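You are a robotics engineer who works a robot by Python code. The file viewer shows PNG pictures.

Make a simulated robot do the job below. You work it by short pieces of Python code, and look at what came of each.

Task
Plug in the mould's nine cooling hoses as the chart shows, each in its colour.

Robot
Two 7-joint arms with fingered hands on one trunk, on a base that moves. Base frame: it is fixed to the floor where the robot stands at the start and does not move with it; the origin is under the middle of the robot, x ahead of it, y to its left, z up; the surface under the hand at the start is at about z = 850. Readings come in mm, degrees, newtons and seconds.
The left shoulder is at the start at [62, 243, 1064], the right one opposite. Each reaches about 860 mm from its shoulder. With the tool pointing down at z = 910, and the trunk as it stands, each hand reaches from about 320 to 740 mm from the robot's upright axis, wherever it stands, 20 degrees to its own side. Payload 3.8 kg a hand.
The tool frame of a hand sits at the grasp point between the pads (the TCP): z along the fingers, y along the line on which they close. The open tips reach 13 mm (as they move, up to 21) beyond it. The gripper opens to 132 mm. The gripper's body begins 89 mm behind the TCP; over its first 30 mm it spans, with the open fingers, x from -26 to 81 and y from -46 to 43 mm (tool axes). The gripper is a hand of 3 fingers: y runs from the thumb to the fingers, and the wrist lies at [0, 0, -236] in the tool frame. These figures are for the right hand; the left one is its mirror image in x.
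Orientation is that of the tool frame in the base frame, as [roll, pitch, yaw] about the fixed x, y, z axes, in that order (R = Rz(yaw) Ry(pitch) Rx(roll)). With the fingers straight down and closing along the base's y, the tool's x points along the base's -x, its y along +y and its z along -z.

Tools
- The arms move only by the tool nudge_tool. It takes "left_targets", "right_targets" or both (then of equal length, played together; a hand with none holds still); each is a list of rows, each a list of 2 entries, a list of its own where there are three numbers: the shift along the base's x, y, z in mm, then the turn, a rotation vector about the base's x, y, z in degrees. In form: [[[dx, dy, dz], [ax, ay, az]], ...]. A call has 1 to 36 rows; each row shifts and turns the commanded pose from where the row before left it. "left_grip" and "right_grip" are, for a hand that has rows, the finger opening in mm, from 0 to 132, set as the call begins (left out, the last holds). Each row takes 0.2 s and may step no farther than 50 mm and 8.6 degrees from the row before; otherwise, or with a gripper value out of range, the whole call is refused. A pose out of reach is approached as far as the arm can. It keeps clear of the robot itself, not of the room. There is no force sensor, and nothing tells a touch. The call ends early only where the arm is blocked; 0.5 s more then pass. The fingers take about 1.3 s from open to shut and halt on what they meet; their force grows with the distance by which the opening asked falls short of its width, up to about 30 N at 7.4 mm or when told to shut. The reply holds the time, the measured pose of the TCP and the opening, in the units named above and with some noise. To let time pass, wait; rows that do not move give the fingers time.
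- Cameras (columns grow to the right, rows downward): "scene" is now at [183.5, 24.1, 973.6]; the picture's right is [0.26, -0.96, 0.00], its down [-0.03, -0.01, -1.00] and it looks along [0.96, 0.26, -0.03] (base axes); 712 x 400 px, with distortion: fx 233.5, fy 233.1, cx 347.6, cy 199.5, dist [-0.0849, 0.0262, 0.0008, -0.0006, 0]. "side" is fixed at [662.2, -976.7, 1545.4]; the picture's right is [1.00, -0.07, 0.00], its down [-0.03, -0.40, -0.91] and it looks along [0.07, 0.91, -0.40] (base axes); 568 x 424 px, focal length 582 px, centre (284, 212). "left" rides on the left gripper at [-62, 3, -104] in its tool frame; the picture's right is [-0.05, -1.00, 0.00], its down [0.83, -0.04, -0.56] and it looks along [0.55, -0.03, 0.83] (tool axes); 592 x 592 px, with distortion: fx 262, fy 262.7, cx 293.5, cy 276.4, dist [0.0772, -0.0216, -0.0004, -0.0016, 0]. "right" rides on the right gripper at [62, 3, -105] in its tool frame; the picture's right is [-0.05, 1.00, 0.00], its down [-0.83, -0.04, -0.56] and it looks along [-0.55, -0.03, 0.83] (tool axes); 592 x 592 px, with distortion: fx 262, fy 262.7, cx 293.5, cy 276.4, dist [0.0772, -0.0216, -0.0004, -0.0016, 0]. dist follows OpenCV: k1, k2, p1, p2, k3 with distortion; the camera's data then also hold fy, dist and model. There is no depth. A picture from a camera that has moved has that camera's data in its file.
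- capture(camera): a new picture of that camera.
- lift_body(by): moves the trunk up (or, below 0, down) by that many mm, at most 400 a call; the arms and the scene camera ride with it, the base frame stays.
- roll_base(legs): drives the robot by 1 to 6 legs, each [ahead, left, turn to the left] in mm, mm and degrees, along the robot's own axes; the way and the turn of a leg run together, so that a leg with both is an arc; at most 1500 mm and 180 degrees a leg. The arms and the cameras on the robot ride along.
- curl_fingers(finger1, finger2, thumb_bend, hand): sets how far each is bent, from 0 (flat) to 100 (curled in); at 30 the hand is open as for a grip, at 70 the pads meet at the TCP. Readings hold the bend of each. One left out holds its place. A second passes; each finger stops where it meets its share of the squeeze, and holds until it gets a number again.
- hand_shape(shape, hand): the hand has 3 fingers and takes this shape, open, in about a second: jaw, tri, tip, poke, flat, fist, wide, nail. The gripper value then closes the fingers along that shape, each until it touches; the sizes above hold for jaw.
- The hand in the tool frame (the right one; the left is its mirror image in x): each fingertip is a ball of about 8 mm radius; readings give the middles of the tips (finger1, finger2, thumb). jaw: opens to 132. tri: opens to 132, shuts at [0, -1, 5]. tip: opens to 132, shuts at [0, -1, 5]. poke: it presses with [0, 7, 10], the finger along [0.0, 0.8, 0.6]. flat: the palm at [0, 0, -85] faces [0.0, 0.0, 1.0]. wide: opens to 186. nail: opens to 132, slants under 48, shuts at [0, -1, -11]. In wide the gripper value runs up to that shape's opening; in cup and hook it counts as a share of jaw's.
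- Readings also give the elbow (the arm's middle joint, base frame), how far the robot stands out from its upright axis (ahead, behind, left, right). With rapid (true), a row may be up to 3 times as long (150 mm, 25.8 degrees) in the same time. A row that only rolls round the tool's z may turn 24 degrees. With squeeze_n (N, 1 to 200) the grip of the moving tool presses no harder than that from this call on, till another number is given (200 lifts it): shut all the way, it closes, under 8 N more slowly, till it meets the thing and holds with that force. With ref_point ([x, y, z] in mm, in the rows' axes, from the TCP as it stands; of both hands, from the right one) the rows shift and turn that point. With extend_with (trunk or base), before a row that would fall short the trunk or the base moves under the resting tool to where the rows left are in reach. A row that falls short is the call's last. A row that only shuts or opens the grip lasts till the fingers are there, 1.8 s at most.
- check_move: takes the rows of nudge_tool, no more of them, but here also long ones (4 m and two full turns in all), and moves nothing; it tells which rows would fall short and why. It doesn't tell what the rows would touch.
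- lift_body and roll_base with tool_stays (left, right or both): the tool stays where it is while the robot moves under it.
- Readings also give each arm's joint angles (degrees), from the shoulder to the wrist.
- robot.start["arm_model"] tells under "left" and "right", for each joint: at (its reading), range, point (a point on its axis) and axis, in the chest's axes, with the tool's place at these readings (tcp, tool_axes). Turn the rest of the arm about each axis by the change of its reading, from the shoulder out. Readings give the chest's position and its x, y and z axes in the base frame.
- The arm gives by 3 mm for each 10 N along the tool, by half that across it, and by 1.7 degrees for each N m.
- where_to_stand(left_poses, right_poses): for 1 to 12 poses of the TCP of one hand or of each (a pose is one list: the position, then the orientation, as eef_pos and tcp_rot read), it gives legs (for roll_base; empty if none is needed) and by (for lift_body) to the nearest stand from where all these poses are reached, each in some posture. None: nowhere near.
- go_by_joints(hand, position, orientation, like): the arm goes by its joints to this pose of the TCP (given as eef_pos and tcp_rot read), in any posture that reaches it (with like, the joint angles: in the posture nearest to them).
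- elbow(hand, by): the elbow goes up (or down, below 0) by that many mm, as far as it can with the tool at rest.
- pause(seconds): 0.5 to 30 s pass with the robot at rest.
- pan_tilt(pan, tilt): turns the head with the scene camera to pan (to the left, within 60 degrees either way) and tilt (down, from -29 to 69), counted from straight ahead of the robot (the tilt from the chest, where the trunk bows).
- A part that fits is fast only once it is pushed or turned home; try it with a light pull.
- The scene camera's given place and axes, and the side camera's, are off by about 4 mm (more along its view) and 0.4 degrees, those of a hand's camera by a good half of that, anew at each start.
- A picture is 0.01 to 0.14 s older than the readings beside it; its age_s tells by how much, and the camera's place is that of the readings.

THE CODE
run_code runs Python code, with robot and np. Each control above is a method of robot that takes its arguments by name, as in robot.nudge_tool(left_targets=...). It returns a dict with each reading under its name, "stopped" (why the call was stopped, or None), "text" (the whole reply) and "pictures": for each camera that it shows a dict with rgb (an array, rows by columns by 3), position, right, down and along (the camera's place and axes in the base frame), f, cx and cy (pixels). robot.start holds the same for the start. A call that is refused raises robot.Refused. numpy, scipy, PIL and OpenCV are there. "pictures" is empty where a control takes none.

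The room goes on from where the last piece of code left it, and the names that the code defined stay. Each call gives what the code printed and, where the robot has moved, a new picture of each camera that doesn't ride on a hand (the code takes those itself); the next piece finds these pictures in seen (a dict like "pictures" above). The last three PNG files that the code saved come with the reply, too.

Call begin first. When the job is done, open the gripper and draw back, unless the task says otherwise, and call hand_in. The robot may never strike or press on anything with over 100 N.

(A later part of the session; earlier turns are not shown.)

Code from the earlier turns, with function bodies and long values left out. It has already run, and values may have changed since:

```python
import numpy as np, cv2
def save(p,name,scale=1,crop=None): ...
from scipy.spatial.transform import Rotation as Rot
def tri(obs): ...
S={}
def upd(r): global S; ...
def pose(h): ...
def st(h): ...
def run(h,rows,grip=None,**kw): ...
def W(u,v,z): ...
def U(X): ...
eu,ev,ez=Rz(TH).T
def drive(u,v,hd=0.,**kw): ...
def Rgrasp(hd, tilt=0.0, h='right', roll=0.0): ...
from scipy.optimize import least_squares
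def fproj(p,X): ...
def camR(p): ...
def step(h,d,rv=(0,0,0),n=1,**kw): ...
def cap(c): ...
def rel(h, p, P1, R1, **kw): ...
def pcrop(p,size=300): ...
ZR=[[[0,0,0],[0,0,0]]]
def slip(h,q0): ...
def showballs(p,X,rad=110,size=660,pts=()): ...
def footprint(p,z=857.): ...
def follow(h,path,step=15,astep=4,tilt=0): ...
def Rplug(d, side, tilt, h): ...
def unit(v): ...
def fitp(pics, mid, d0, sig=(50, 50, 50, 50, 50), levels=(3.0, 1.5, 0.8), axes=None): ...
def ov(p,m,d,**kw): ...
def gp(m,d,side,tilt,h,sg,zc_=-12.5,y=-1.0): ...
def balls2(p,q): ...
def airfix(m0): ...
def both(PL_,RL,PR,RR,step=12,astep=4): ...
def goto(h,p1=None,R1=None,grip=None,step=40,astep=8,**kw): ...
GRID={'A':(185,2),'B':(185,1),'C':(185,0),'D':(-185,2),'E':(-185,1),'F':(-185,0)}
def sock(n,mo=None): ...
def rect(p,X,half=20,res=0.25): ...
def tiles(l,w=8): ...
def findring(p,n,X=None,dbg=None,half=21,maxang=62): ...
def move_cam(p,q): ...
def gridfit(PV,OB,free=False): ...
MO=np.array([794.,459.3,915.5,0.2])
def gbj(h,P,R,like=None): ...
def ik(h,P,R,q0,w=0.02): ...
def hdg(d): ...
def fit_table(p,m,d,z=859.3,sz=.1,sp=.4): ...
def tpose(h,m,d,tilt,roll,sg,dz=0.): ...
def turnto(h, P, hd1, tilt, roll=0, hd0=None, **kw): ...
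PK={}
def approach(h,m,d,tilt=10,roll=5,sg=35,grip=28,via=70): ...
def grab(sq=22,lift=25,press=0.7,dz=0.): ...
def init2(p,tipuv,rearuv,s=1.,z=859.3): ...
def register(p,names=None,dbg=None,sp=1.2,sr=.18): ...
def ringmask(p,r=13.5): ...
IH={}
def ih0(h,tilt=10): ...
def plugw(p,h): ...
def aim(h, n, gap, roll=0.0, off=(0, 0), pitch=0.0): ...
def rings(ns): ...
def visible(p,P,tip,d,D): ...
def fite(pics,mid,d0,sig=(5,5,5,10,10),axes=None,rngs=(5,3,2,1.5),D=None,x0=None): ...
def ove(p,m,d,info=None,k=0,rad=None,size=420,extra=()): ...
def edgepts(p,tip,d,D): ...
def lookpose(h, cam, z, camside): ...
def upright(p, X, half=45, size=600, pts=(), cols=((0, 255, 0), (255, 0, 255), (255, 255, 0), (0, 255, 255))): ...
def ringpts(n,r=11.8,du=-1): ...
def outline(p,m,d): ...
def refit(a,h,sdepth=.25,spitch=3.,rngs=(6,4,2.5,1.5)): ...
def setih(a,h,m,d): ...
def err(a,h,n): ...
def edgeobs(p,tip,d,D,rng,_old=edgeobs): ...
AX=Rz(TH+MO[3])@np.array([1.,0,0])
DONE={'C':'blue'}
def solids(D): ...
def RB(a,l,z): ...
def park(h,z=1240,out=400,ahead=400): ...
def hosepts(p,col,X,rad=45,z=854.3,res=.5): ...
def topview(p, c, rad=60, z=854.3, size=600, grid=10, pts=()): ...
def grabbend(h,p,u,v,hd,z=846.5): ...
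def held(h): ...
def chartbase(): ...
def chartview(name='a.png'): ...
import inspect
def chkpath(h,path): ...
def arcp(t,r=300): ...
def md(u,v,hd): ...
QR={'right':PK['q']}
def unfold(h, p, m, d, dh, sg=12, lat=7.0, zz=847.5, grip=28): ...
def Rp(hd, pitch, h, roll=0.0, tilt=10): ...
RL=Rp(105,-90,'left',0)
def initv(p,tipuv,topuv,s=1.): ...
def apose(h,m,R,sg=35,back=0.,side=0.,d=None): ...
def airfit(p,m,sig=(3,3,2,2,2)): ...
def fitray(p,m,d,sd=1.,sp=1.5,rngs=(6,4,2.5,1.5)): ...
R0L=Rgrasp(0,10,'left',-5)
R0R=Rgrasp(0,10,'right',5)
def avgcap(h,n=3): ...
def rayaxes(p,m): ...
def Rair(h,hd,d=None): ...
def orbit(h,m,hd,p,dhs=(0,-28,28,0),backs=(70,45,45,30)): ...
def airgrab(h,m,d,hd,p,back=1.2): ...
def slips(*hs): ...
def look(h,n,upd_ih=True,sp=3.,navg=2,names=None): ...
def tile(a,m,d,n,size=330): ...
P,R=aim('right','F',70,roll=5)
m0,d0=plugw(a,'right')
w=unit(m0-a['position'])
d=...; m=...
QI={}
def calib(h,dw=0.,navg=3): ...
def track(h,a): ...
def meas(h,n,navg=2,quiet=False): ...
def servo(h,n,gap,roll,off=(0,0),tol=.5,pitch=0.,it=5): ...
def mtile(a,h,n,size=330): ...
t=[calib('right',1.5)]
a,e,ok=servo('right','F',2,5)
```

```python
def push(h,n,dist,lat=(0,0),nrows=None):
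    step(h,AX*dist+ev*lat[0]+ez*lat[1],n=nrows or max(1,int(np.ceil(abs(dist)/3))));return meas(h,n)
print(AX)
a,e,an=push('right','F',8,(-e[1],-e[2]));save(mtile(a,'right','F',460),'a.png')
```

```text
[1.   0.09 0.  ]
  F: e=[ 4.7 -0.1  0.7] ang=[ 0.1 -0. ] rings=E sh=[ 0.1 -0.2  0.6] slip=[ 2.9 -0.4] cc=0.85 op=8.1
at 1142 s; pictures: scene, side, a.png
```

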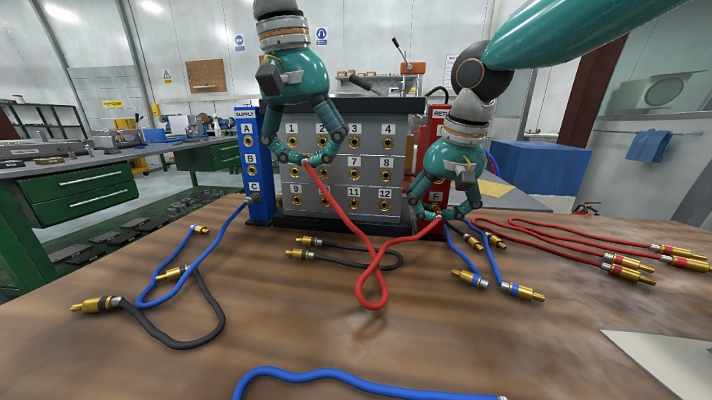

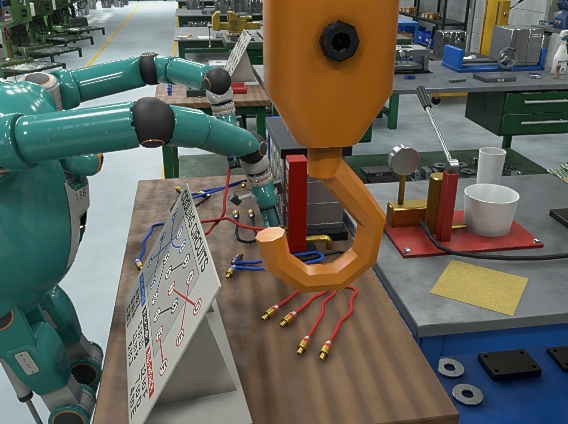

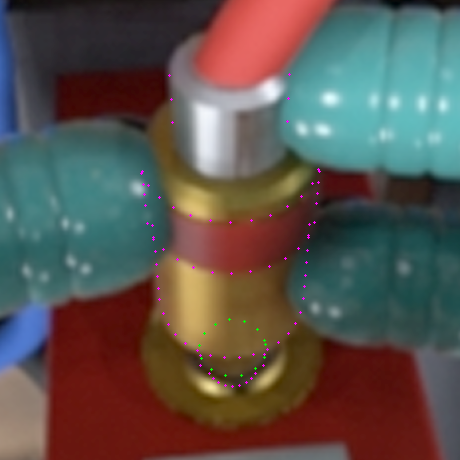

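```python
cmd=5.8;t=[]
for k in range(8):
    s_=4 if cmd<17 else 2.5
    a,e,an=push('right','F',s_);cmd+=s_;lag=cmd-e[0];print('     cmd',round(cmd,1),'lag',round(lag,1));t.append(mtile(a,'right','F',260))
    if (lag>5.5 and e[0]<9) or e[0]>15.3 or lag>11 or abs(a['slip'][1])>3: break
save(np.hstack(t),'a.png')
```

```text
F: e=[ 8.2 -0.1  0.5] ang=[-0.  -0.1] rings=E sh=[ 0.1 -1.  -0.2] slip=[ 1.8 -0.6] cc=0.88 op=8.1
     cmd 9.8 lag 1.6
  F: e=[10.  -0.   0.4] ang=[ 0.1 -0.2] rings=E sh=[-0.  -0.1 -0.3] slip=[ 1.8 -0.7] cc=0.89 op=8.1
     cmd 13.8 lag 3.8
  F: e=[12.3  0.2 -0.2] ang=[ 0.1 -0.3] rings=E sh=[-0.   0.5  0.4] slip=[ 2.9 -1.1] cc=0.88 op=8.0
     cmd 17.8 lag 5.5
  F: e=[15.2  0.3 -0.3] ang=[-0.1 -0.3] rings=E sh=[ 0.  -0.   0.4] slip=[ 2.2 -1.1] cc=0.88 op=8.0
     cmd 20.3 lag 5.1
  F: e=[15.3  0.2 -0.2] ang=[-0.1 -0.4] rings=E sh=[ 0.  -0.1  0.3] slip=[ 4.9 -1.2] cc=0.87 op=8.0
     cmd 22.8 lag 7.5
at 1146 s; pictures: scene, side, a.png
```

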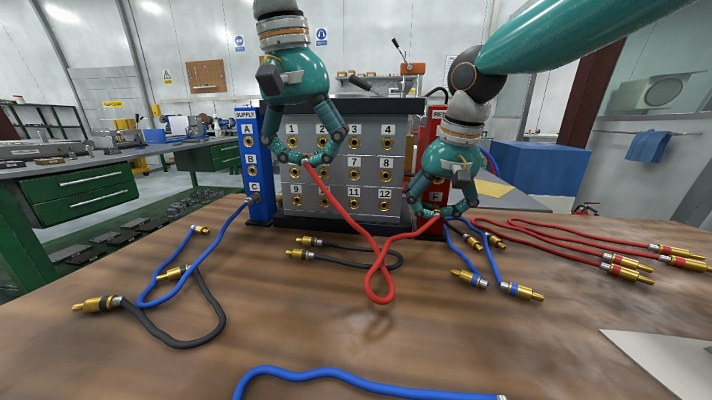

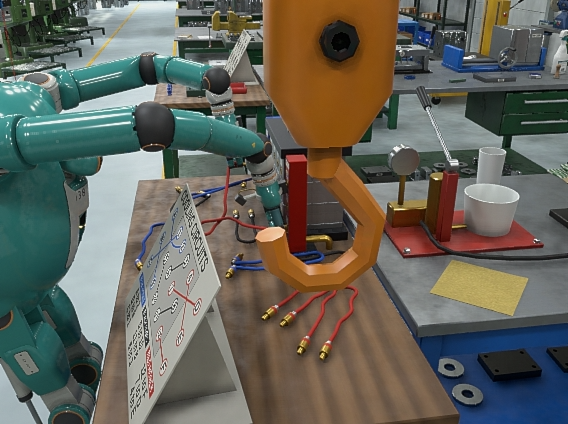

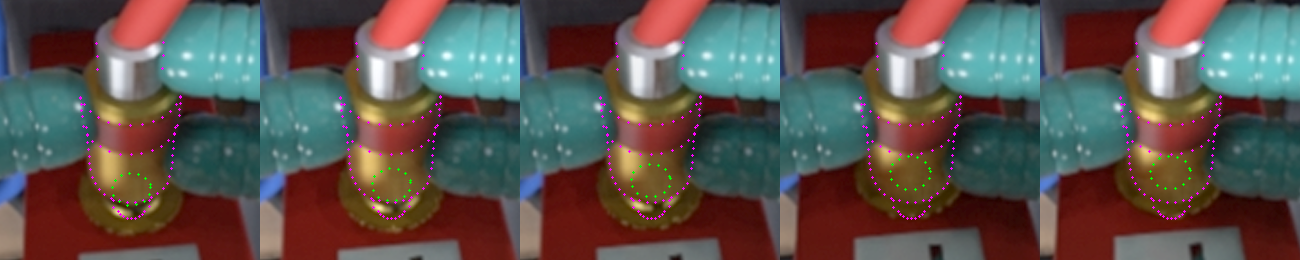

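```python
a,e,an=push('right','F',2);cmd+=2;d_seat=e[0]
a,e,an=push('right','F',-(cmd-e[0]));t=[mtile(a,'right','F')]
a,e,an=push('right','F',-3);t.append(mtile(a,'right','F'))
a,e,an=push('right','F',-1.5);t.append(mtile(a,'right','F'));save(np.hstack(t),'a.png',1.3)
```

```text
F: e=[17.   0.3 -0.5] ang=[ 0.  -0.3] rings=E sh=[ 0.  -1.2 -0.7] slip=[ 5.5 -1.2] cc=0.87 op=8.1
  F: e=[14.9  0.   0.2] ang=[ 0.1 -0.1] rings=E sh=[-0.  -0.2 -0.5] slip=[ 1.8 -1. ] cc=0.89 op=8.3
  F: e=[14.6 -0.2  0.6] ang=[0.1 0. ] rings=E sh=[-0.  -0.2 -0.6] slip=[ 1.6 -0.6] cc=0.90 op=8.0
  F: e=[15.2 -0.3  0.5] ang=[-0.  0.] rings=E sh=[-0.1 -0.3 -1. ] slip=[ 1.1 -0.6] cc=0.90 op=7.9
at 1148 s; pictures: scene, side, a.png
```

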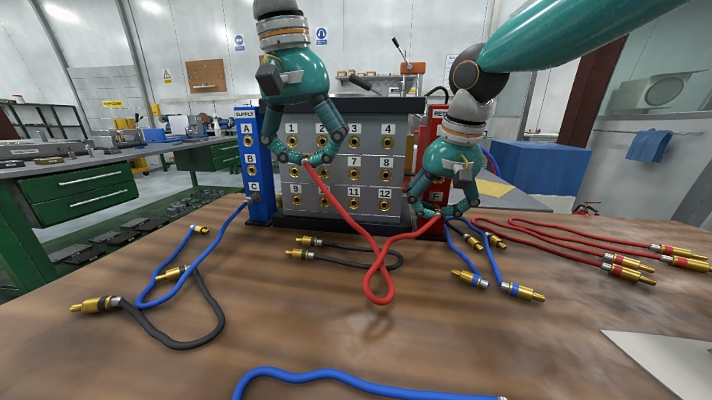

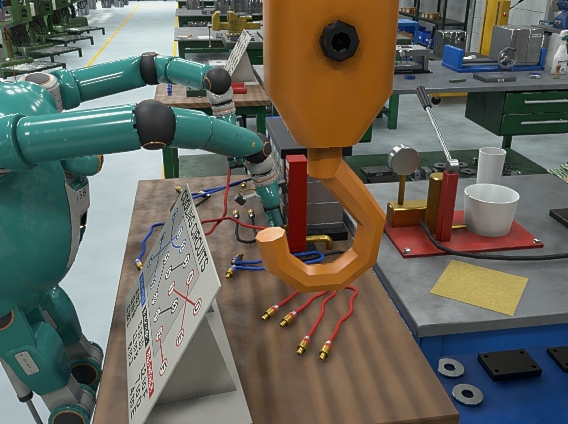

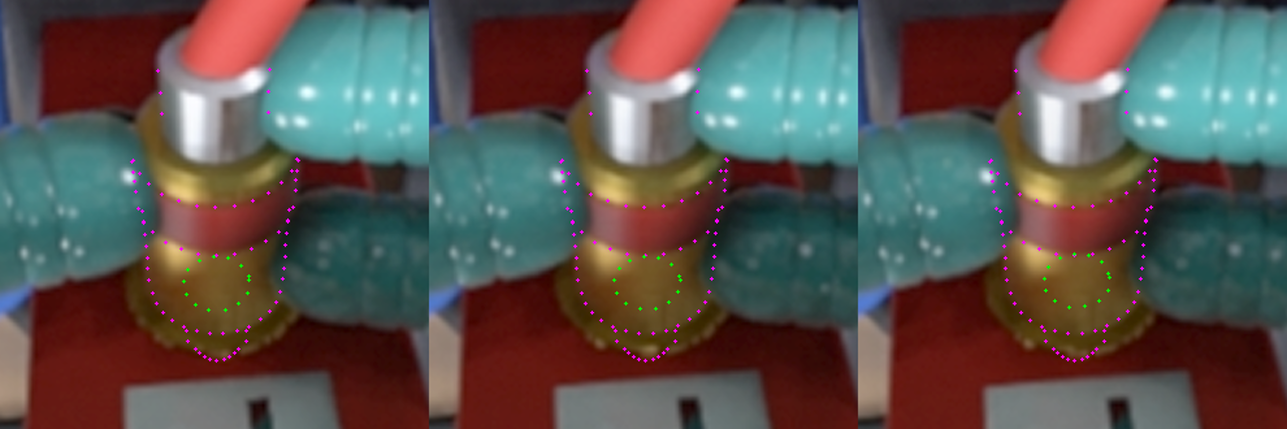

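```python
def release(h,up=30,op=26):
    run(h,ZR,grip=op);step(h,-6*AX+up*ez,n=4);step(h,-30*AX+25*ez,n=3)
step('right',AX*3.5);release('right');DONE['F']='red'
goto('right',W(690,220,1120),R0R,step=30);slips('left')
ih0('left');P,R=aim('left','12',30,roll=-5)
goto('left',P+[0,0,30]-20*eu,R,step=15);goto('left',P,R,step=15);t=[calib('left',1.0)]
a,e,ok=servo('left','12',12,-5,tol=1);t.append(mtile(a,'left','12'))
a,e,ok=servo('left','12',2,-5);t.append(mtile(a,'left','12'));print(ok);save(np.hstack(t),'a.png',1.4);st('left')
```

```text
left slip [-1.1  0.4] 0.8 8.0
calib left mid [ 3.7 -1.8 -7.6] pitch 11.8 yaw -3.7 0.19 0.46 {'t': 9, 'n': 6, 'sh': 9, 'b': 3, 'r0': 2, 'r1': 7}
  12: e=[-32.3   3.4  -2. ] ang=[ 3.7 -2.3] rings=11,12 sh=[-0.3 -1.2  1.9] slip=[ 0.1 -0. ] cc=1.00 op=8.0
  12: e=[-11.4  -0.4   0. ] ang=[0.1 0. ] rings=10,12 sh=[ 0.9 -0.5  3. ] slip=[-0.2 -0. ] cc=0.98 op=8.0
  12: e=[-11.4  -0.4   0. ] ang=[0.1 0. ] rings=10,12 sh=[ 0.9 -0.5  3. ] slip=[-0.1 -0. ] cc=0.98 op=8.0
  12: e=[-2.1  1.  -1.1] ang=[0.1 0. ] rings=10 sh=[0.5 0.1 1. ] slip=[-0.3 -0.1] cc=0.97 op=8.0
  12: e=[-0.9 -0.  -0.5] ang=[-0.3  0.1] rings=10 sh=[0.4 0.2 1. ] slip=[-0.2  0. ] cc=0.98 op=8.0
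True
left t 1160.4 [728.2 427.9 905.1] [175.5 -12.1   1.8] open 8.0 J [ 90.4  25.3 -77.8  59.   83.  -71.7 -40.3] elb [ 455.4  641.1 1173.3]
at 1160 s; pictures: scene, side, a.png
```

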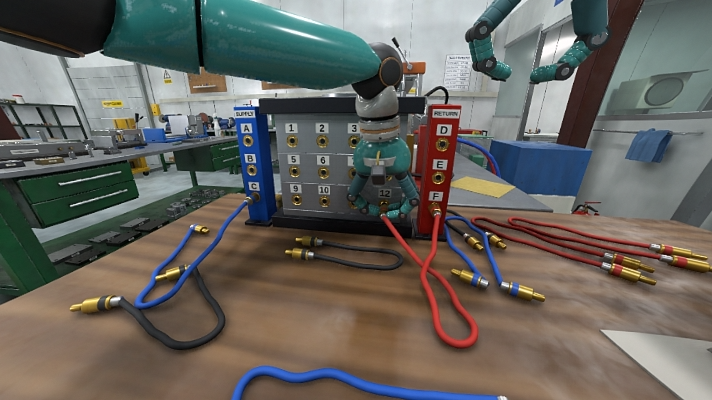

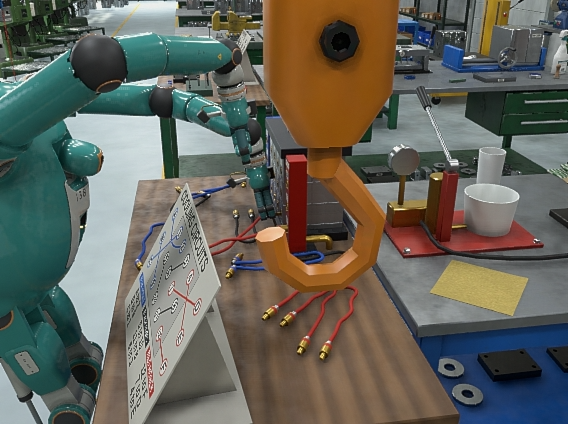

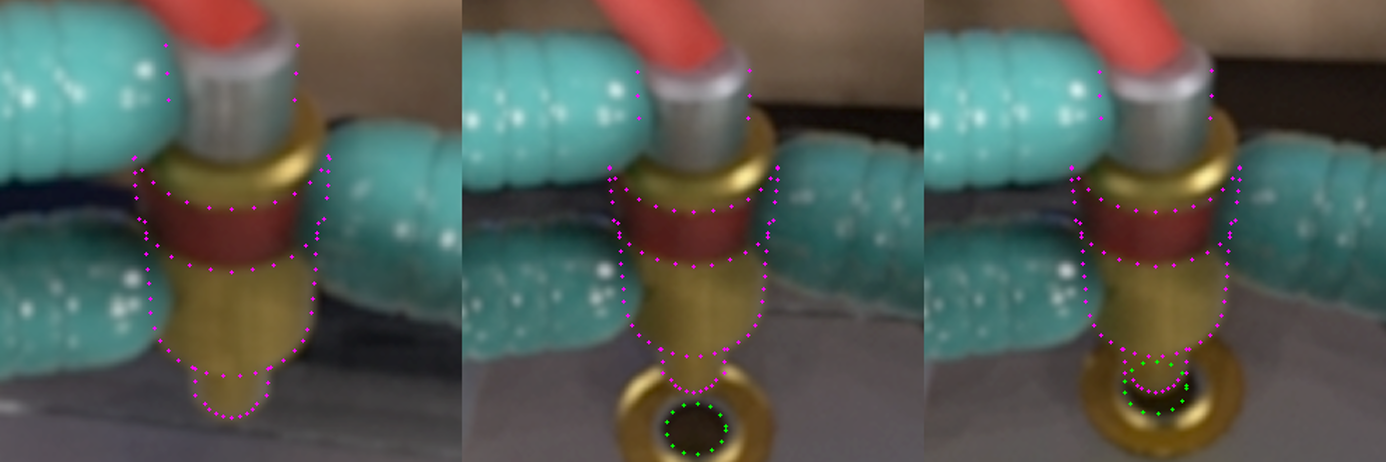

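```python
a=avgcap('left',3);im=(255*(a['rgb']/255.)**.7).astype(np.uint8)
for n in GRID:
    if (sock(n)-a['position'])@a['along']>30:
        for q in fproj(a,ringpts(n)[::3]):
            if np.abs(q).max()<2000: cv2.circle(im,tuple(np.round(q).astype(int)),1,(0,255,0),-1)
save(im,'a.png',1.6);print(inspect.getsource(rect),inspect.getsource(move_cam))
```

```text
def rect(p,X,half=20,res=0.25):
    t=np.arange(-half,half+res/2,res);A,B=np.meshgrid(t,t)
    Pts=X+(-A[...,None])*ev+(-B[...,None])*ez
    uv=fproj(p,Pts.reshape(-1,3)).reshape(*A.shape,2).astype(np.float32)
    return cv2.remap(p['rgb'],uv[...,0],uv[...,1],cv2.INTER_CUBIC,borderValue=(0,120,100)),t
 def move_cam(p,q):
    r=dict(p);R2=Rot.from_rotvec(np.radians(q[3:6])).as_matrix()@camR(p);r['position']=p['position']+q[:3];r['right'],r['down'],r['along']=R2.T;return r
at 1160 s; pictures: a.png
```

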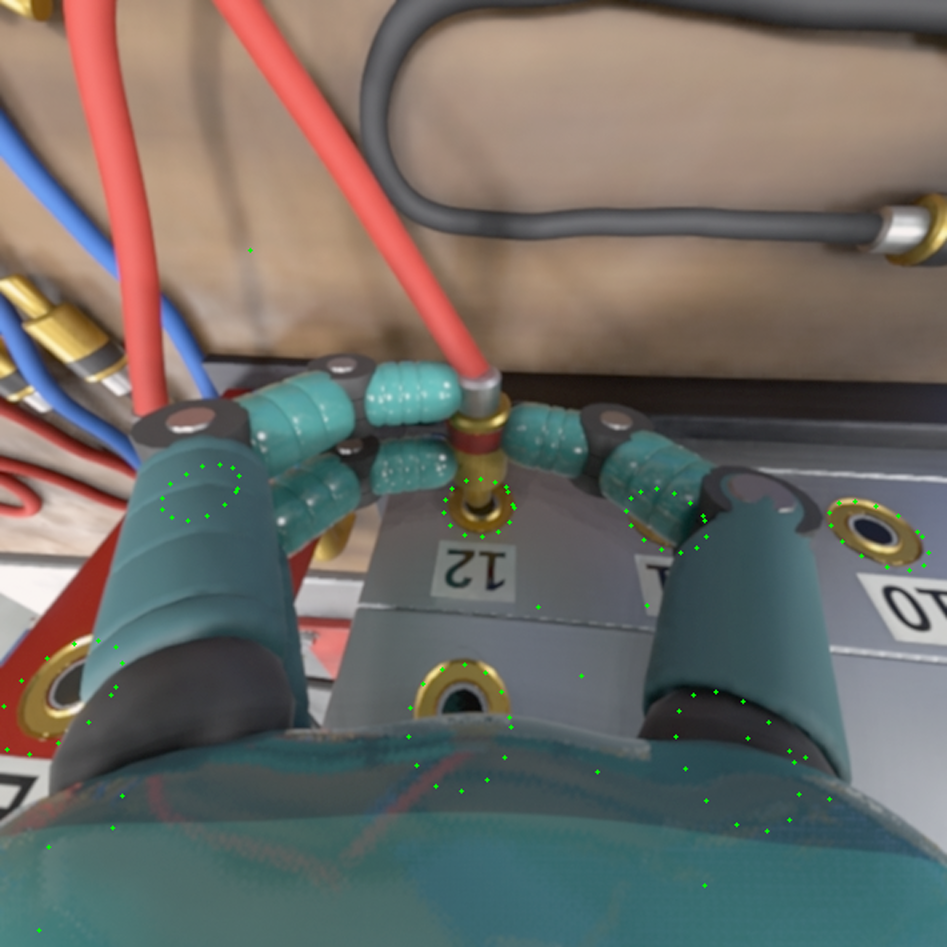

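```python
REF={}
def lab(p,X): return np.log(cv2.GaussianBlur(rect(p,X,15,.3)[0].astype(np.float32).mean(2),(0,0),1.5)+10)
def setref(h,n,navg=4):
    p=avgcap(h,navg);a=register(p,sp=2.5);X=sock(n)+28*ez+1.5*eu
    REF[h]=dict(n=n,X=X,patch=lab(a,X),q=a['reg'][1]);print('ref',a['reg'][0],a['reg'][1].round(2),round(a['reg'][2],2));return a
def withcam(p,q):
    c=move_cam(p,q);D=Rot.from_rotvec(np.radians(q[3:])).as_matrix();c['tR']=D@p['tR'];c['tp']=c['position']+D@(p['tp']-p['position']);return c
def register2(p,h,n):
    r=REF.get(h)
    if not r or r['n']!=n: return register(p,sp=2.)
    p=withcam(p,r['q']);obs=[(f['n'],sock(f['n']),f['uv'],.3) for f in (findring(p,k) for k in GRID if k not in DONE) if f]
    w=np.eye(2,3,dtype=np.float32)
    try:
        cc,w=cv2.findTransformECC(r['patch'][12:-12,8:-8],lab(p,r['X'])[12:-12,8:-8],w,cv2.MOTION_TRANSLATION,(3,60,1e-4),None,3)
        if cc>.85: obs.append(('L',r['X'],fproj(p,r['X']-w[0,2]*.3*ev-w[1,2]*.3*ez),.3))
    except Exception: pass
    def f(q):
        c=move_cam(p,q);return np.concatenate([np.ravel([(fproj(c,X)-uv)/s for k,X,uv,s in obs]),q[:3]/.5,q[3:]/.1])
    s=least_squares(f,np.zeros(6),loss='soft_l1');c=withcam(p,s.x);c['reg']=([o[0] for o in obs],s.x,0);return c
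def meas(h,n,navg=3,quiet=False):
    a=register2(avgcap(h,navg),h,n);m,d=plugw(a,h);w,cc=track(h,a)
    e=U(m+30*d-sock(n));an=np.degrees(U(d)[1:]);an[0]-=MO[3]
    if not quiet: print(f"  {n}: e={e.round(1)} ang={an.round(1)} obs={','.join(a['reg'][0])} sh={a['reg'][1][:3].round(1)} slip={w[1]:.1f} cc={cc:.2f} op={S[h+'_opening']}")
    a['slip']=w;return a,e,an
step('left',-AX*12,n=3);a=setref('left','12');save(rect(a,REF['left']['X'],15,.3)[0],'b.png',3)
a,e,ok=servo('left','12',2,-5,off=(0,.7));print(ok);t=[mtile(a,'left','12')]
if ok:
    cmd=e[0]+8;a,e,an=push('left','12',8,(-e[1],.7-e[2]));t.append(mtile(a,'left','12'))
save(np.hstack(t),'a.png',1.4)
```

```text
ref ['10', '12'] [ 0.13 -0.27  2.68 -0.05 -0.03  0.04] 0.03
  12: e=[-13.2  -0.9   0.2] ang=[-0.2  0.1] obs=10,12,L sh=[-0.1  0.  -0.3] slip=0.0 cc=0.98 op=8.0
  12: e=[-2.8 -0.4  0.5] ang=[-0.2  0. ] obs=10,L sh=[ 1.5  1.2 -0.3] slip=0.1 cc=0.96 op=8.0
True
  12: e=[3.3 0.2 1.4] ang=[-0.2  0. ] obs=E,10,L sh=[ 0.   0.1 -1.2] slip=-0.4 cc=0.94 op=8.0
at 1163 s; pictures: scene, side, b.png, a.png
```

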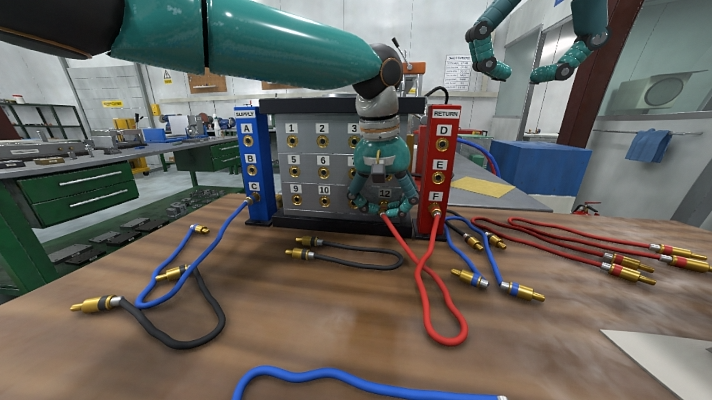

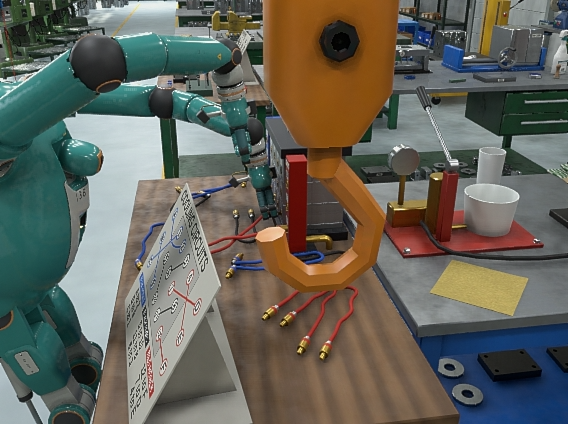

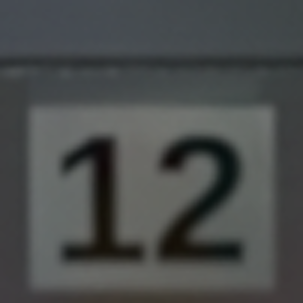

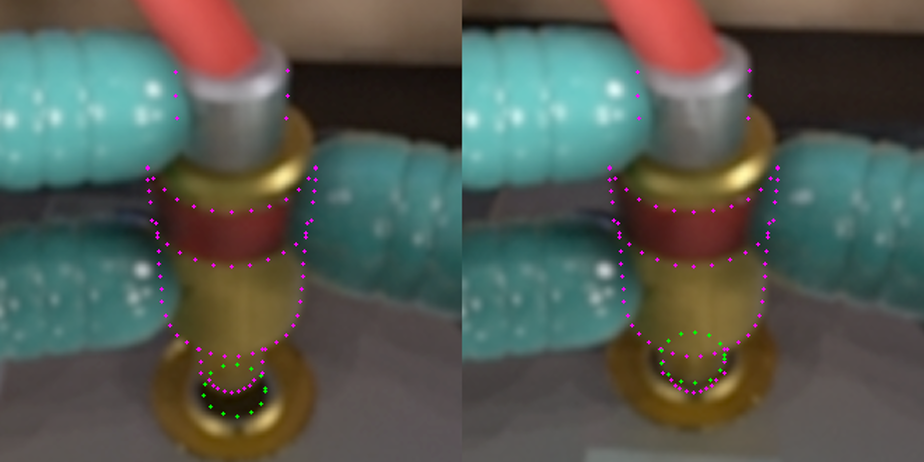

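```python
def avgcap(h,n=3):
    ps=[]
    for i in range(n):
        if i: upd(robot.pause(seconds=0.5))
        ps.append(cap(h))
    p=dict(ps[-1]);p.pop('grad',None)
    p['rgb']=np.mean([a['rgb'] for a in ps],0).round().astype(np.uint8)
    for k in ('position','tp','rp'): p[k]=np.mean([a[k] for a in ps],0)
    Rm=Rot.from_matrix([camR(a) for a in ps]).mean().as_matrix();p['right'],p['down'],p['along']=Rm.T
    p['tR']=Rot.from_matrix([a['tR'] for a in ps]).mean().as_matrix();p['tips']=np.mean([a['tips'] for a in ps],0);return p
def drivein(h,n,cmd,maxlag=11.5):
    t=[];hist=[]
    for k in range(10):
        s_=3.5 if cmd<17 else 2.5
        a,e,an=push(h,n,s_);cmd+=s_;lag=cmd-e[0];print('     cmd',round(cmd,1),'lag',round(lag,1));t.append(mtile(a,h,n,220));hist.append(e[0])
        if lag>4.8 and e[0]<6: return 'stall',cmd,e,t
        if abs(a['slip'][1])>4: return 'slip',cmd,e,t
        if len(hist)>1 and hist[-2]>13.8 and hist[-1]-hist[-2]<1.0 and lag>7: return 'seat',cmd,e,t
        if lag>maxlag: return 'lag',cmd,e,t
    return 'end',cmd,e,t
res,cmd,e,t=drivein('left','12',cmd);print(res);save(np.hstack(t),'a.png',1.2)
```

```text
12: e=[7.1 0.4 1.3] ang=[-0.3  0.1] obs=E,8,10,L sh=[-1.   0.9 -1.1] slip=-0.4 cc=0.94 op=7.6
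     cmd 8.7 lag 1.6
  12: e=[8.6 0.2 1.1] ang=[-0.  -0.1] obs=E,8,10,L sh=[-0.9  0.4 -0.7] slip=-0.8 cc=0.97 op=7.5
     cmd 12.2 lag 3.6
  12: e=[ 9.8 -0.   0.9] ang=[ 0.1 -0.3] obs=E,8,10,L sh=[ 0.5  0.6 -0.7] slip=-1.1 cc=0.98 op=7.5
     cmd 15.7 lag 5.9
  12: e=[13.9  0.   1.3] ang=[ 0.1 -0.3] obs=8,10 sh=[ 0.4 -0.3 -0.4] slip=-0.8 cc=0.99 op=7.5
     cmd 19.2 lag 5.3
  12: e=[14.3  0.1  1.2] ang=[ 0.1 -0.3] obs=8,10 sh=[ 0.5 -0.3 -0.3] slip=-0.9 cc=0.98 op=7.6
     cmd 21.7 lag 7.4
seat
at 1172 s; pictures: scene, side, a.png
```

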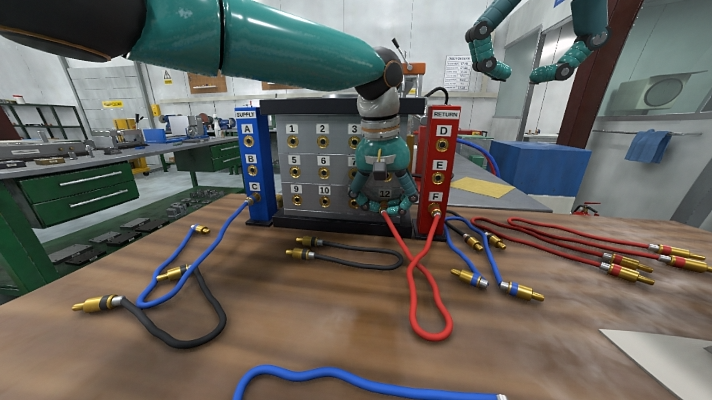

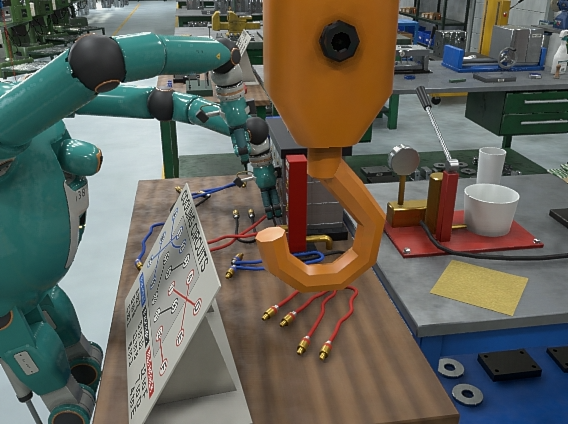

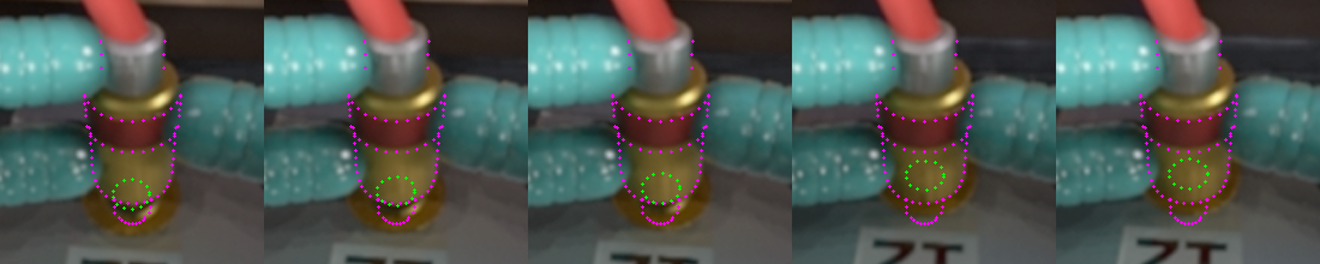

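```python
def pulltest(h,n,cmd,e):
    d0=e[0];a,e1,an=push(h,n,-(cmd-e[0])-4.5);ok=e1[0]>d0-1.8;print('pull test',round(d0,1),'->',round(e1[0],1),'HOLDS' if ok else 'CAME OUT')
    if ok: step(h,AX*4)
    return ok,a
ok,a=pulltest('left','12',cmd,e)
if ok:
    release('left');DONE['12']='red';goto('left',W(640,470,1060),Rgrasp(0,10,'left'),step=25)
    p=cap('left');save(p,'a.png',1.5);save(topview(p,(680,480),rad=150,z=859,size=750,grid=20),'b.png')
```

```text
12: e=[13.6  1.   2.3] ang=[0.2 0.2] obs=8,10,L sh=[-0.   0.   0.7] slip=0.6 cc=0.98 op=7.5
pull test 14.3 -> 13.6 HOLDS
at 1180 s; pictures: scene, side, a.png, b.png
```

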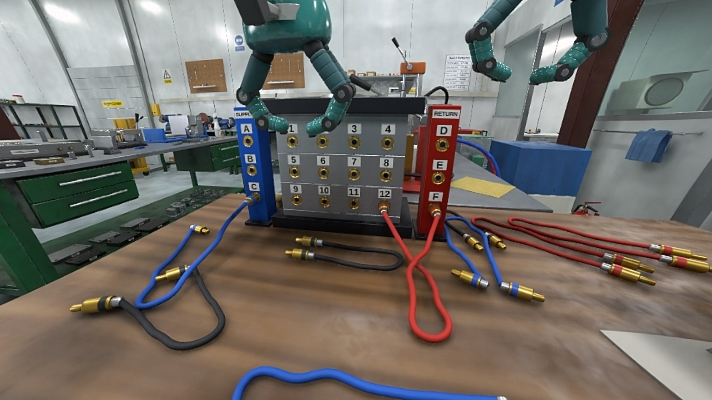

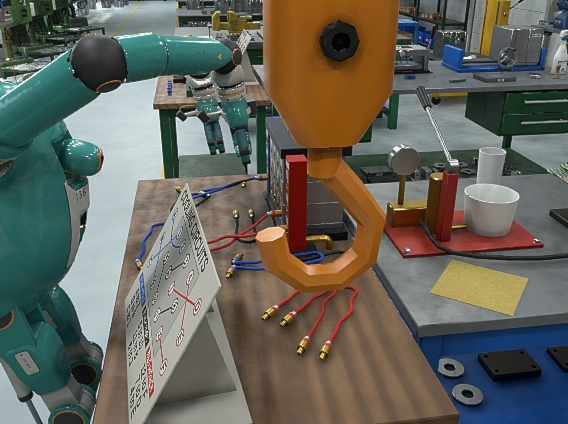

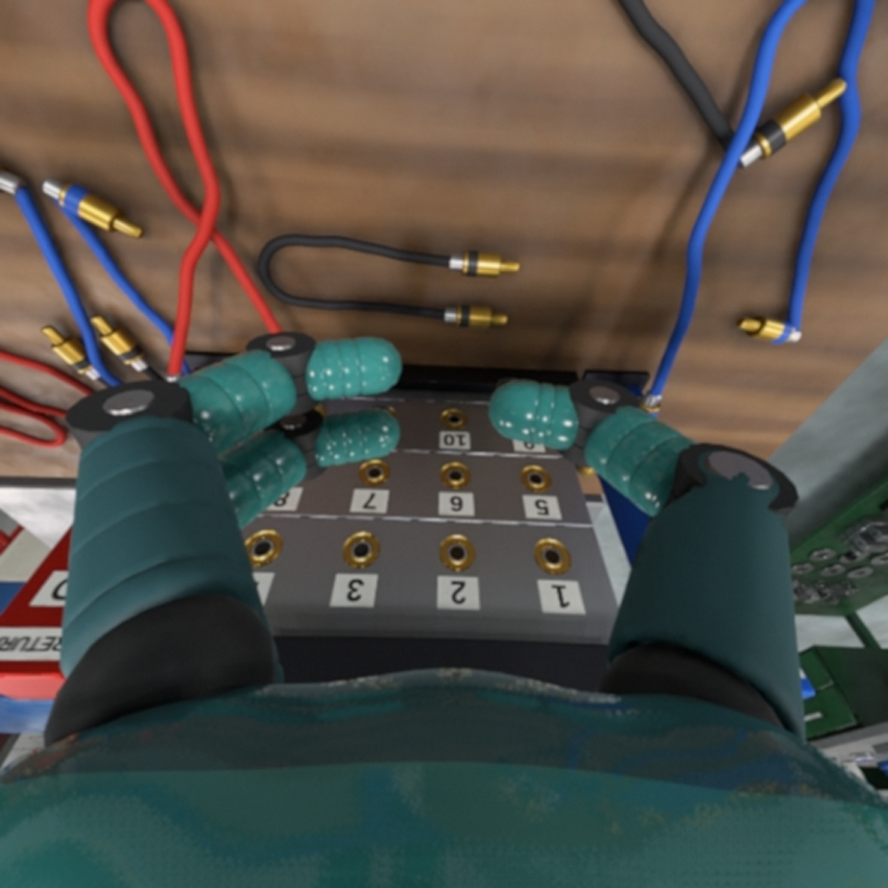

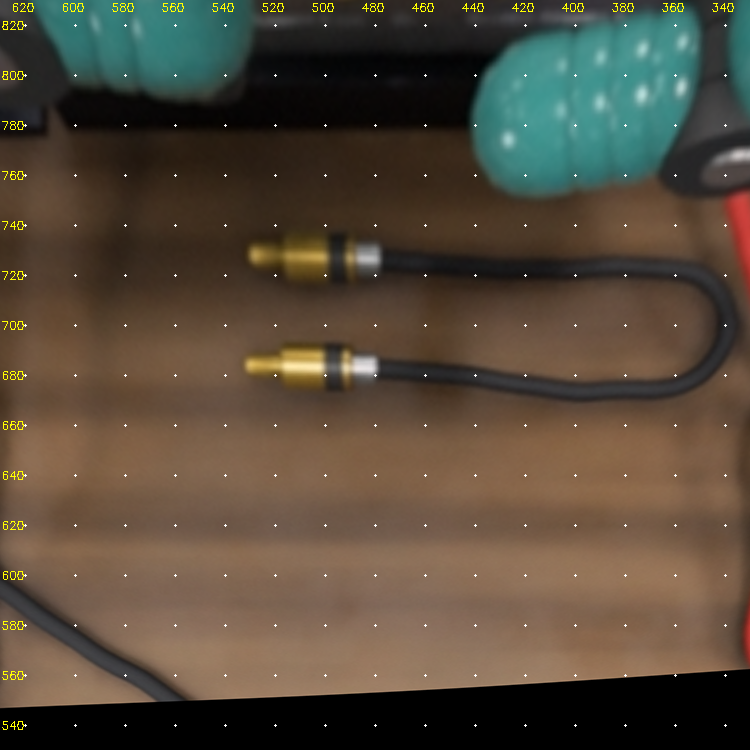

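```python
def approach(h,m,d,tilt=10,roll=5,sg=35,grip=28,via=70,tol=15):
    PK.clear();P,R=tpose(h,m,d,tilt,roll,sg);m0=m
    goto(h,P+[0,0,via],R,grip=40);p=cap(h);m,d,e=fit_table(p,m,d);print('hi',U(m).round(1),round(hdg(d),1),round(e,2));t=[ov(p,m,d,size=330)]
    if e>.62 or np.linalg.norm(m-m0)>tol: print('BAD fit, stay');t.append(showballs(p,m0,rad=110,size=330));return t
    P,R=tpose(h,m,d,tilt,roll,sg);rel(h,p,P+[0,0,24],R,grip=grip,step=20);m0=m
    p=cap(h);m,d,e=fit_table(p,m,d);print('lo',U(m).round(1),round(hdg(d),1),round(e,2));t.append(ov(p,m,d,size=330,rad=95,extra=footprint(p)))
    if e>.7 or np.linalg.norm(m-m0)>6: print('BAD fit, stay');return t
    PK.update(h=h,m=m,d=d,tilt=tilt,roll=roll,sg=sg,p=p);return t
def spread(h,m,d,side,dist=30,via=70):
    # jaw round the plug's body, then slide it sideways (side=+1: to its left)
    upd(robot.hand_shape(shape='jaw',hand=h));R=Rgrasp(hdg(d),0,h);m0=m
    goto(h,m+[0,0,via],R,grip=25);p=cap(h);m,d,e=fit_table(p,m,d);print('hi',U(m).round(1),round(hdg(d),1),round(e,2));t=[ov(p,m,d,size=330)]
    if e>.62 or np.linalg.norm(m-m0)>15: print('BAD fit, stay');return t,None,None
    lf=np.cross(ez,d)*side;R=Rgrasp(hdg(d),0,h);P=m-4*d+lf*2;P[2]=885;rel(h,p,P,R,step=20);step(h,[0,0,-17.5],n=3);t.append(pcrop(cap(h),330))
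    step(h,lf*dist,n=int(dist/6));upd(robot.pause(seconds=.5));t.append(pcrop(cap(h),330));step(h,[0,0,55],n=4);upd(robot.hand_shape(shape='nail',hand=h))
    return t,m+lf*(dist-3),d
goto('left',W(540,720,1120),Rgrasp(0,10,'left'),step=35)
drive(155,500,0)
print(U(pose('right')[0]))
turnto('right',W(680,490,1000),90,0,0,hd0=0,step=30);st('right')
t,m,d=spread('right',*md(684,500,90),+1,32)
if m is not None: t+=approach('right',m,d)
save(tiles(t,5),'a.png');st('right')
```

```text
base (array([151.51, 499.16]), -0.20000000000000018) [555.0, 280.0, 610.0, 431.0]
[ 686.17  365.71 1119.5 ]
right t 1187.7 [ 636.5  544.6 1003.2] [-179.8    0.1  -85.3] open 27.0 J [ 110.9   28.5  -95.1   66.   112.9  -79.2 -124.1] elb [ 469.   301.5 1284.4]
hi [686.1 502.9 859.2] 88.5 0.29
hi [652.6 496.1 859.2] 101.3 0.29
lo [653.7 498.2 859.1] 101.7 0.54
right t 1198.4 [608.4 547.1 873.9] [175.1  10.  -74.8] open 29.7 J [  95.9   28.   -95.2   67.7  112.   -66.8 -138.2] elb [ 476.8  279.2 1198.5]
at 1198 s; pictures: scene, side, a.png
```

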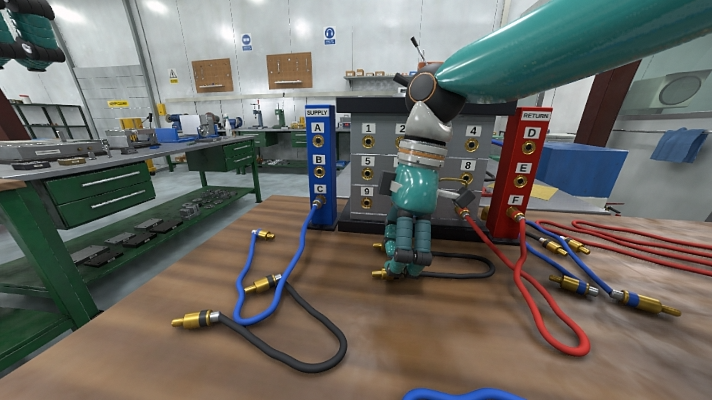

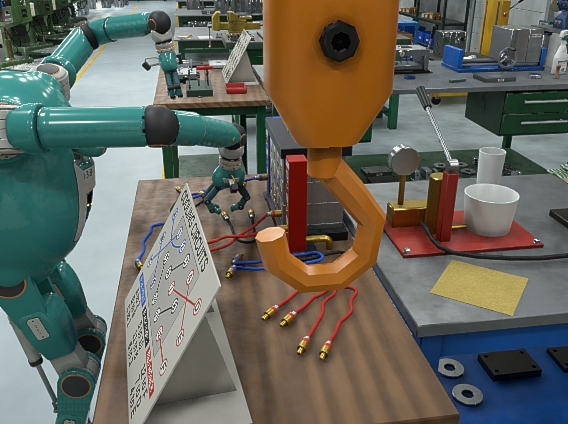

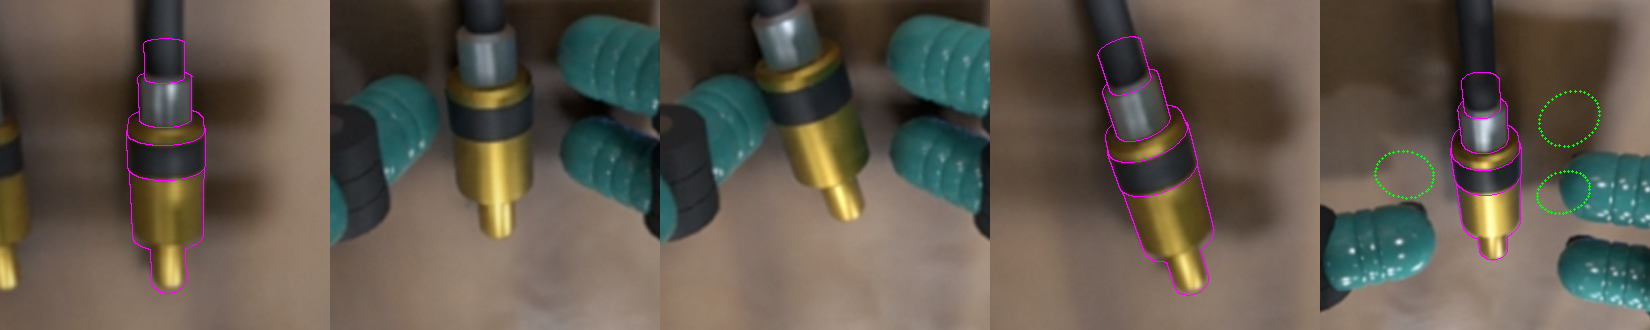

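```python
t=grab(sq=22,lift=25);QR['right']=PK['q'];ih0('right');save(np.hstack(t),'a.png',1.2)
if 7<S['right_opening']<11:
    for P,R,s_ in [(W(640,490,1000),Rp(65,10,'right',5),10),(W(620,500,1130),Rp(40,40,'right',5),8),(W(595,520,1330),Rp(30,72,'right',5),7)]:
        goto('right',P,R,step=s_,astep=4);slips('right')
    goto('left',W(545,660,1100),Rp(60,-40,'left'),step=30);goto('left',W(555,650,1035),RL,step=25);upd(robot.pause(seconds=25))
    p=cap('left');c=cap('scene');save(p,'b.png',1.3);st('left');st('right')
```

```text
at [654.68 495.43 859.01] 101.3 0.63 z 850.6 850.5
z 849.0 11.3 [[12.7, 12.2, -11.3], [-10.9, 11.7, -11.0], [0.9, -16.9, -12.4]]
8.7 [[12.4, 10.9, -11.1], [-12.3, 11.3, -10.4], [0.0, -16.2, -11.8]]
   right slip [-0.5 -0.3] 0.82 8.0
   right slip [-0.6 -0.3] 0.82 8.0
   right slip [1.7 0.2] 0.86 8.0
left t 1249.1 [ 500.3  695.2 1034.4] [-179.8   80.3  109.9] open 26.6 J [ 29.   81.7 -36.3 117.4 165.  -33.5  -4.5] elb [ 169.9 1062.3 1135.6]
right t 1249.1 [ 547.9  565.6 1326.3] [ 170.3   81.9 -149.9] open 8.0 J [124.5  66.9 -78.3 134.1  40.4 -55.8   4.8] elb [ 375.8  114.2 1381.1]
at 1249 s; pictures: scene, side, a.png, b.png
```

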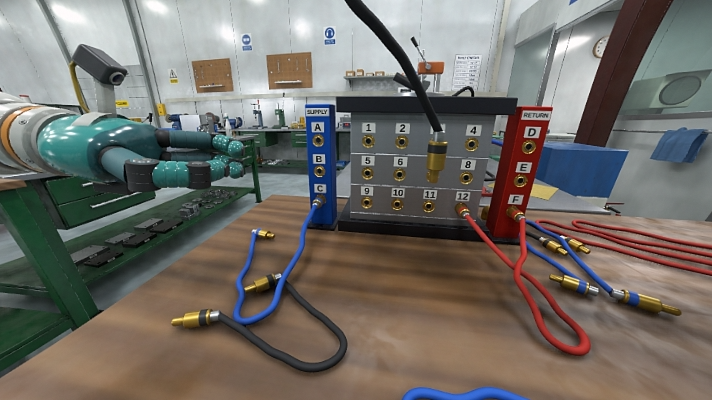

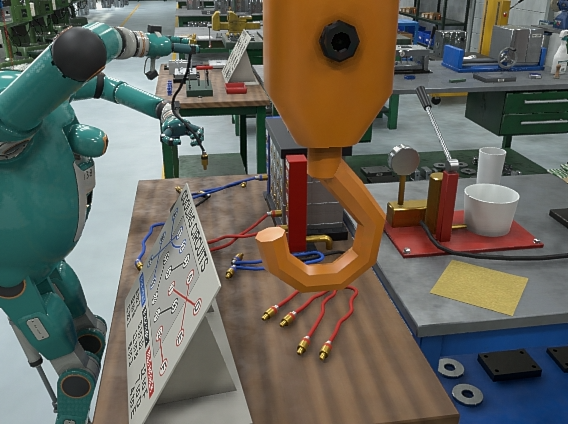

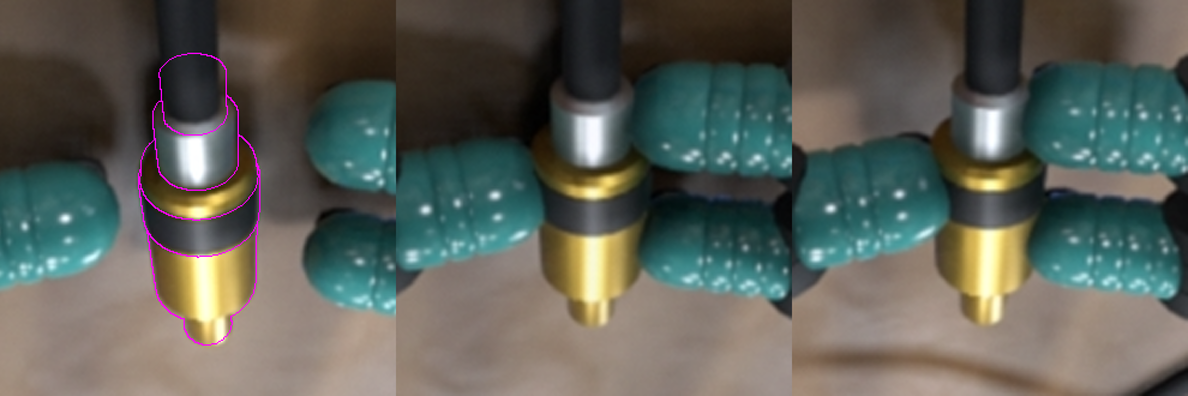

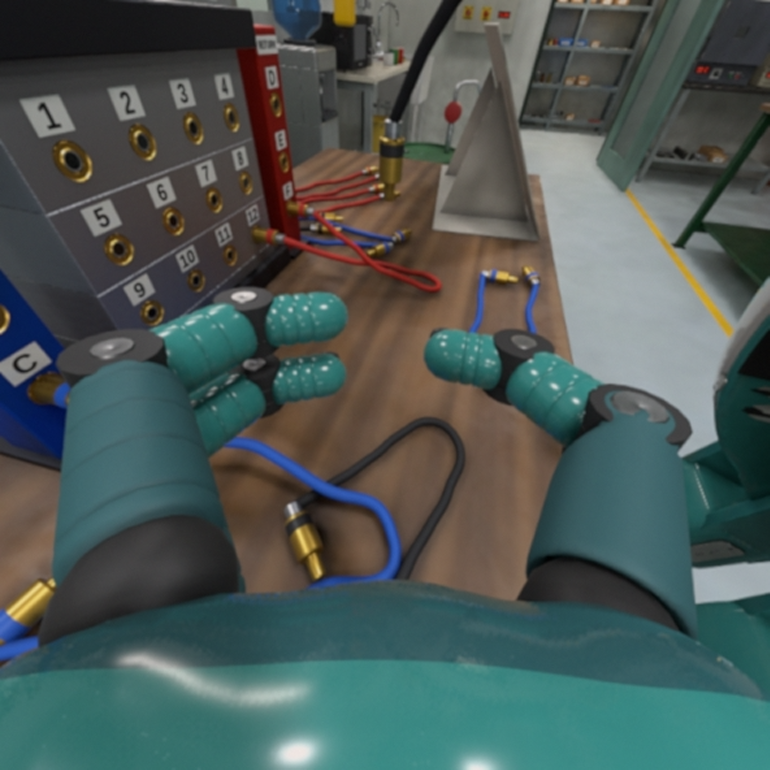

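```python
m,r_=tri([(c,436,157),(p,392/1.3,160/1.3)]);print(U(m),r_)
m,d,p,t=orbit('left',m,105,p);st('left')
if m is not None:
    t=t[4:]+[cv2.resize(x,(300,300)) for x in airgrab('left',m,d,105,p)]
save(tiles(t,4),'a.png',1.1)
```

```text
[ 599.68  464.13 1043.41] [0.3, 0.3]
0 70 [ 600.9  463.6 1043.7] [ 0.5 -0.7] 0.38 0.54 72 True
-28 45 [ 601.6  462.  1044.4] [ 0.4 -0. ] 0.41 0.48 77 True
28 45 [ 603.4  461.8 1043. ] [-0.4  0.3] 0.41 0.51 80 True
0 30 [ 601.3  461.7 1045.2] [ 0.2 -0.5] 0.44 0.53 65 True
rays [ 601.5  462.9 1044.6]
all [ 601.6  463.3 1044.9] [ 0.9 -0.1] 0.74 295
left t 1260.2 [ 556.7  530.2 1048.3] [-179.8   79.8  109.5] open 38.6 J [ 56.6  59.7 -56.6 115.7 120.2 -14.7  41.8] elb [ 303.8  992.6 1096.8]
pose err [-2.2  0.1 -0.5]
pose err [1.6 0.1 1. ]
pose err [-0.4  0.  -1.2]
seen [ 3.8 -1.2 -9.2] [ 0.99 -0.01  0.15] 57
10.5 [[-12.0, 11.4, -11.2], [11.5, 12.4, -10.9], [0.9, -15.9, -14.1]]
9.0 [[-12.0, 11.4, -11.2], [11.5, 12.4, -10.9], [-0.2, -14.7, -12.2]]
creep [-0.03 -0.02] 0.9989914405501823 9.0
at 1277 s; pictures: scene, side, a.png
```

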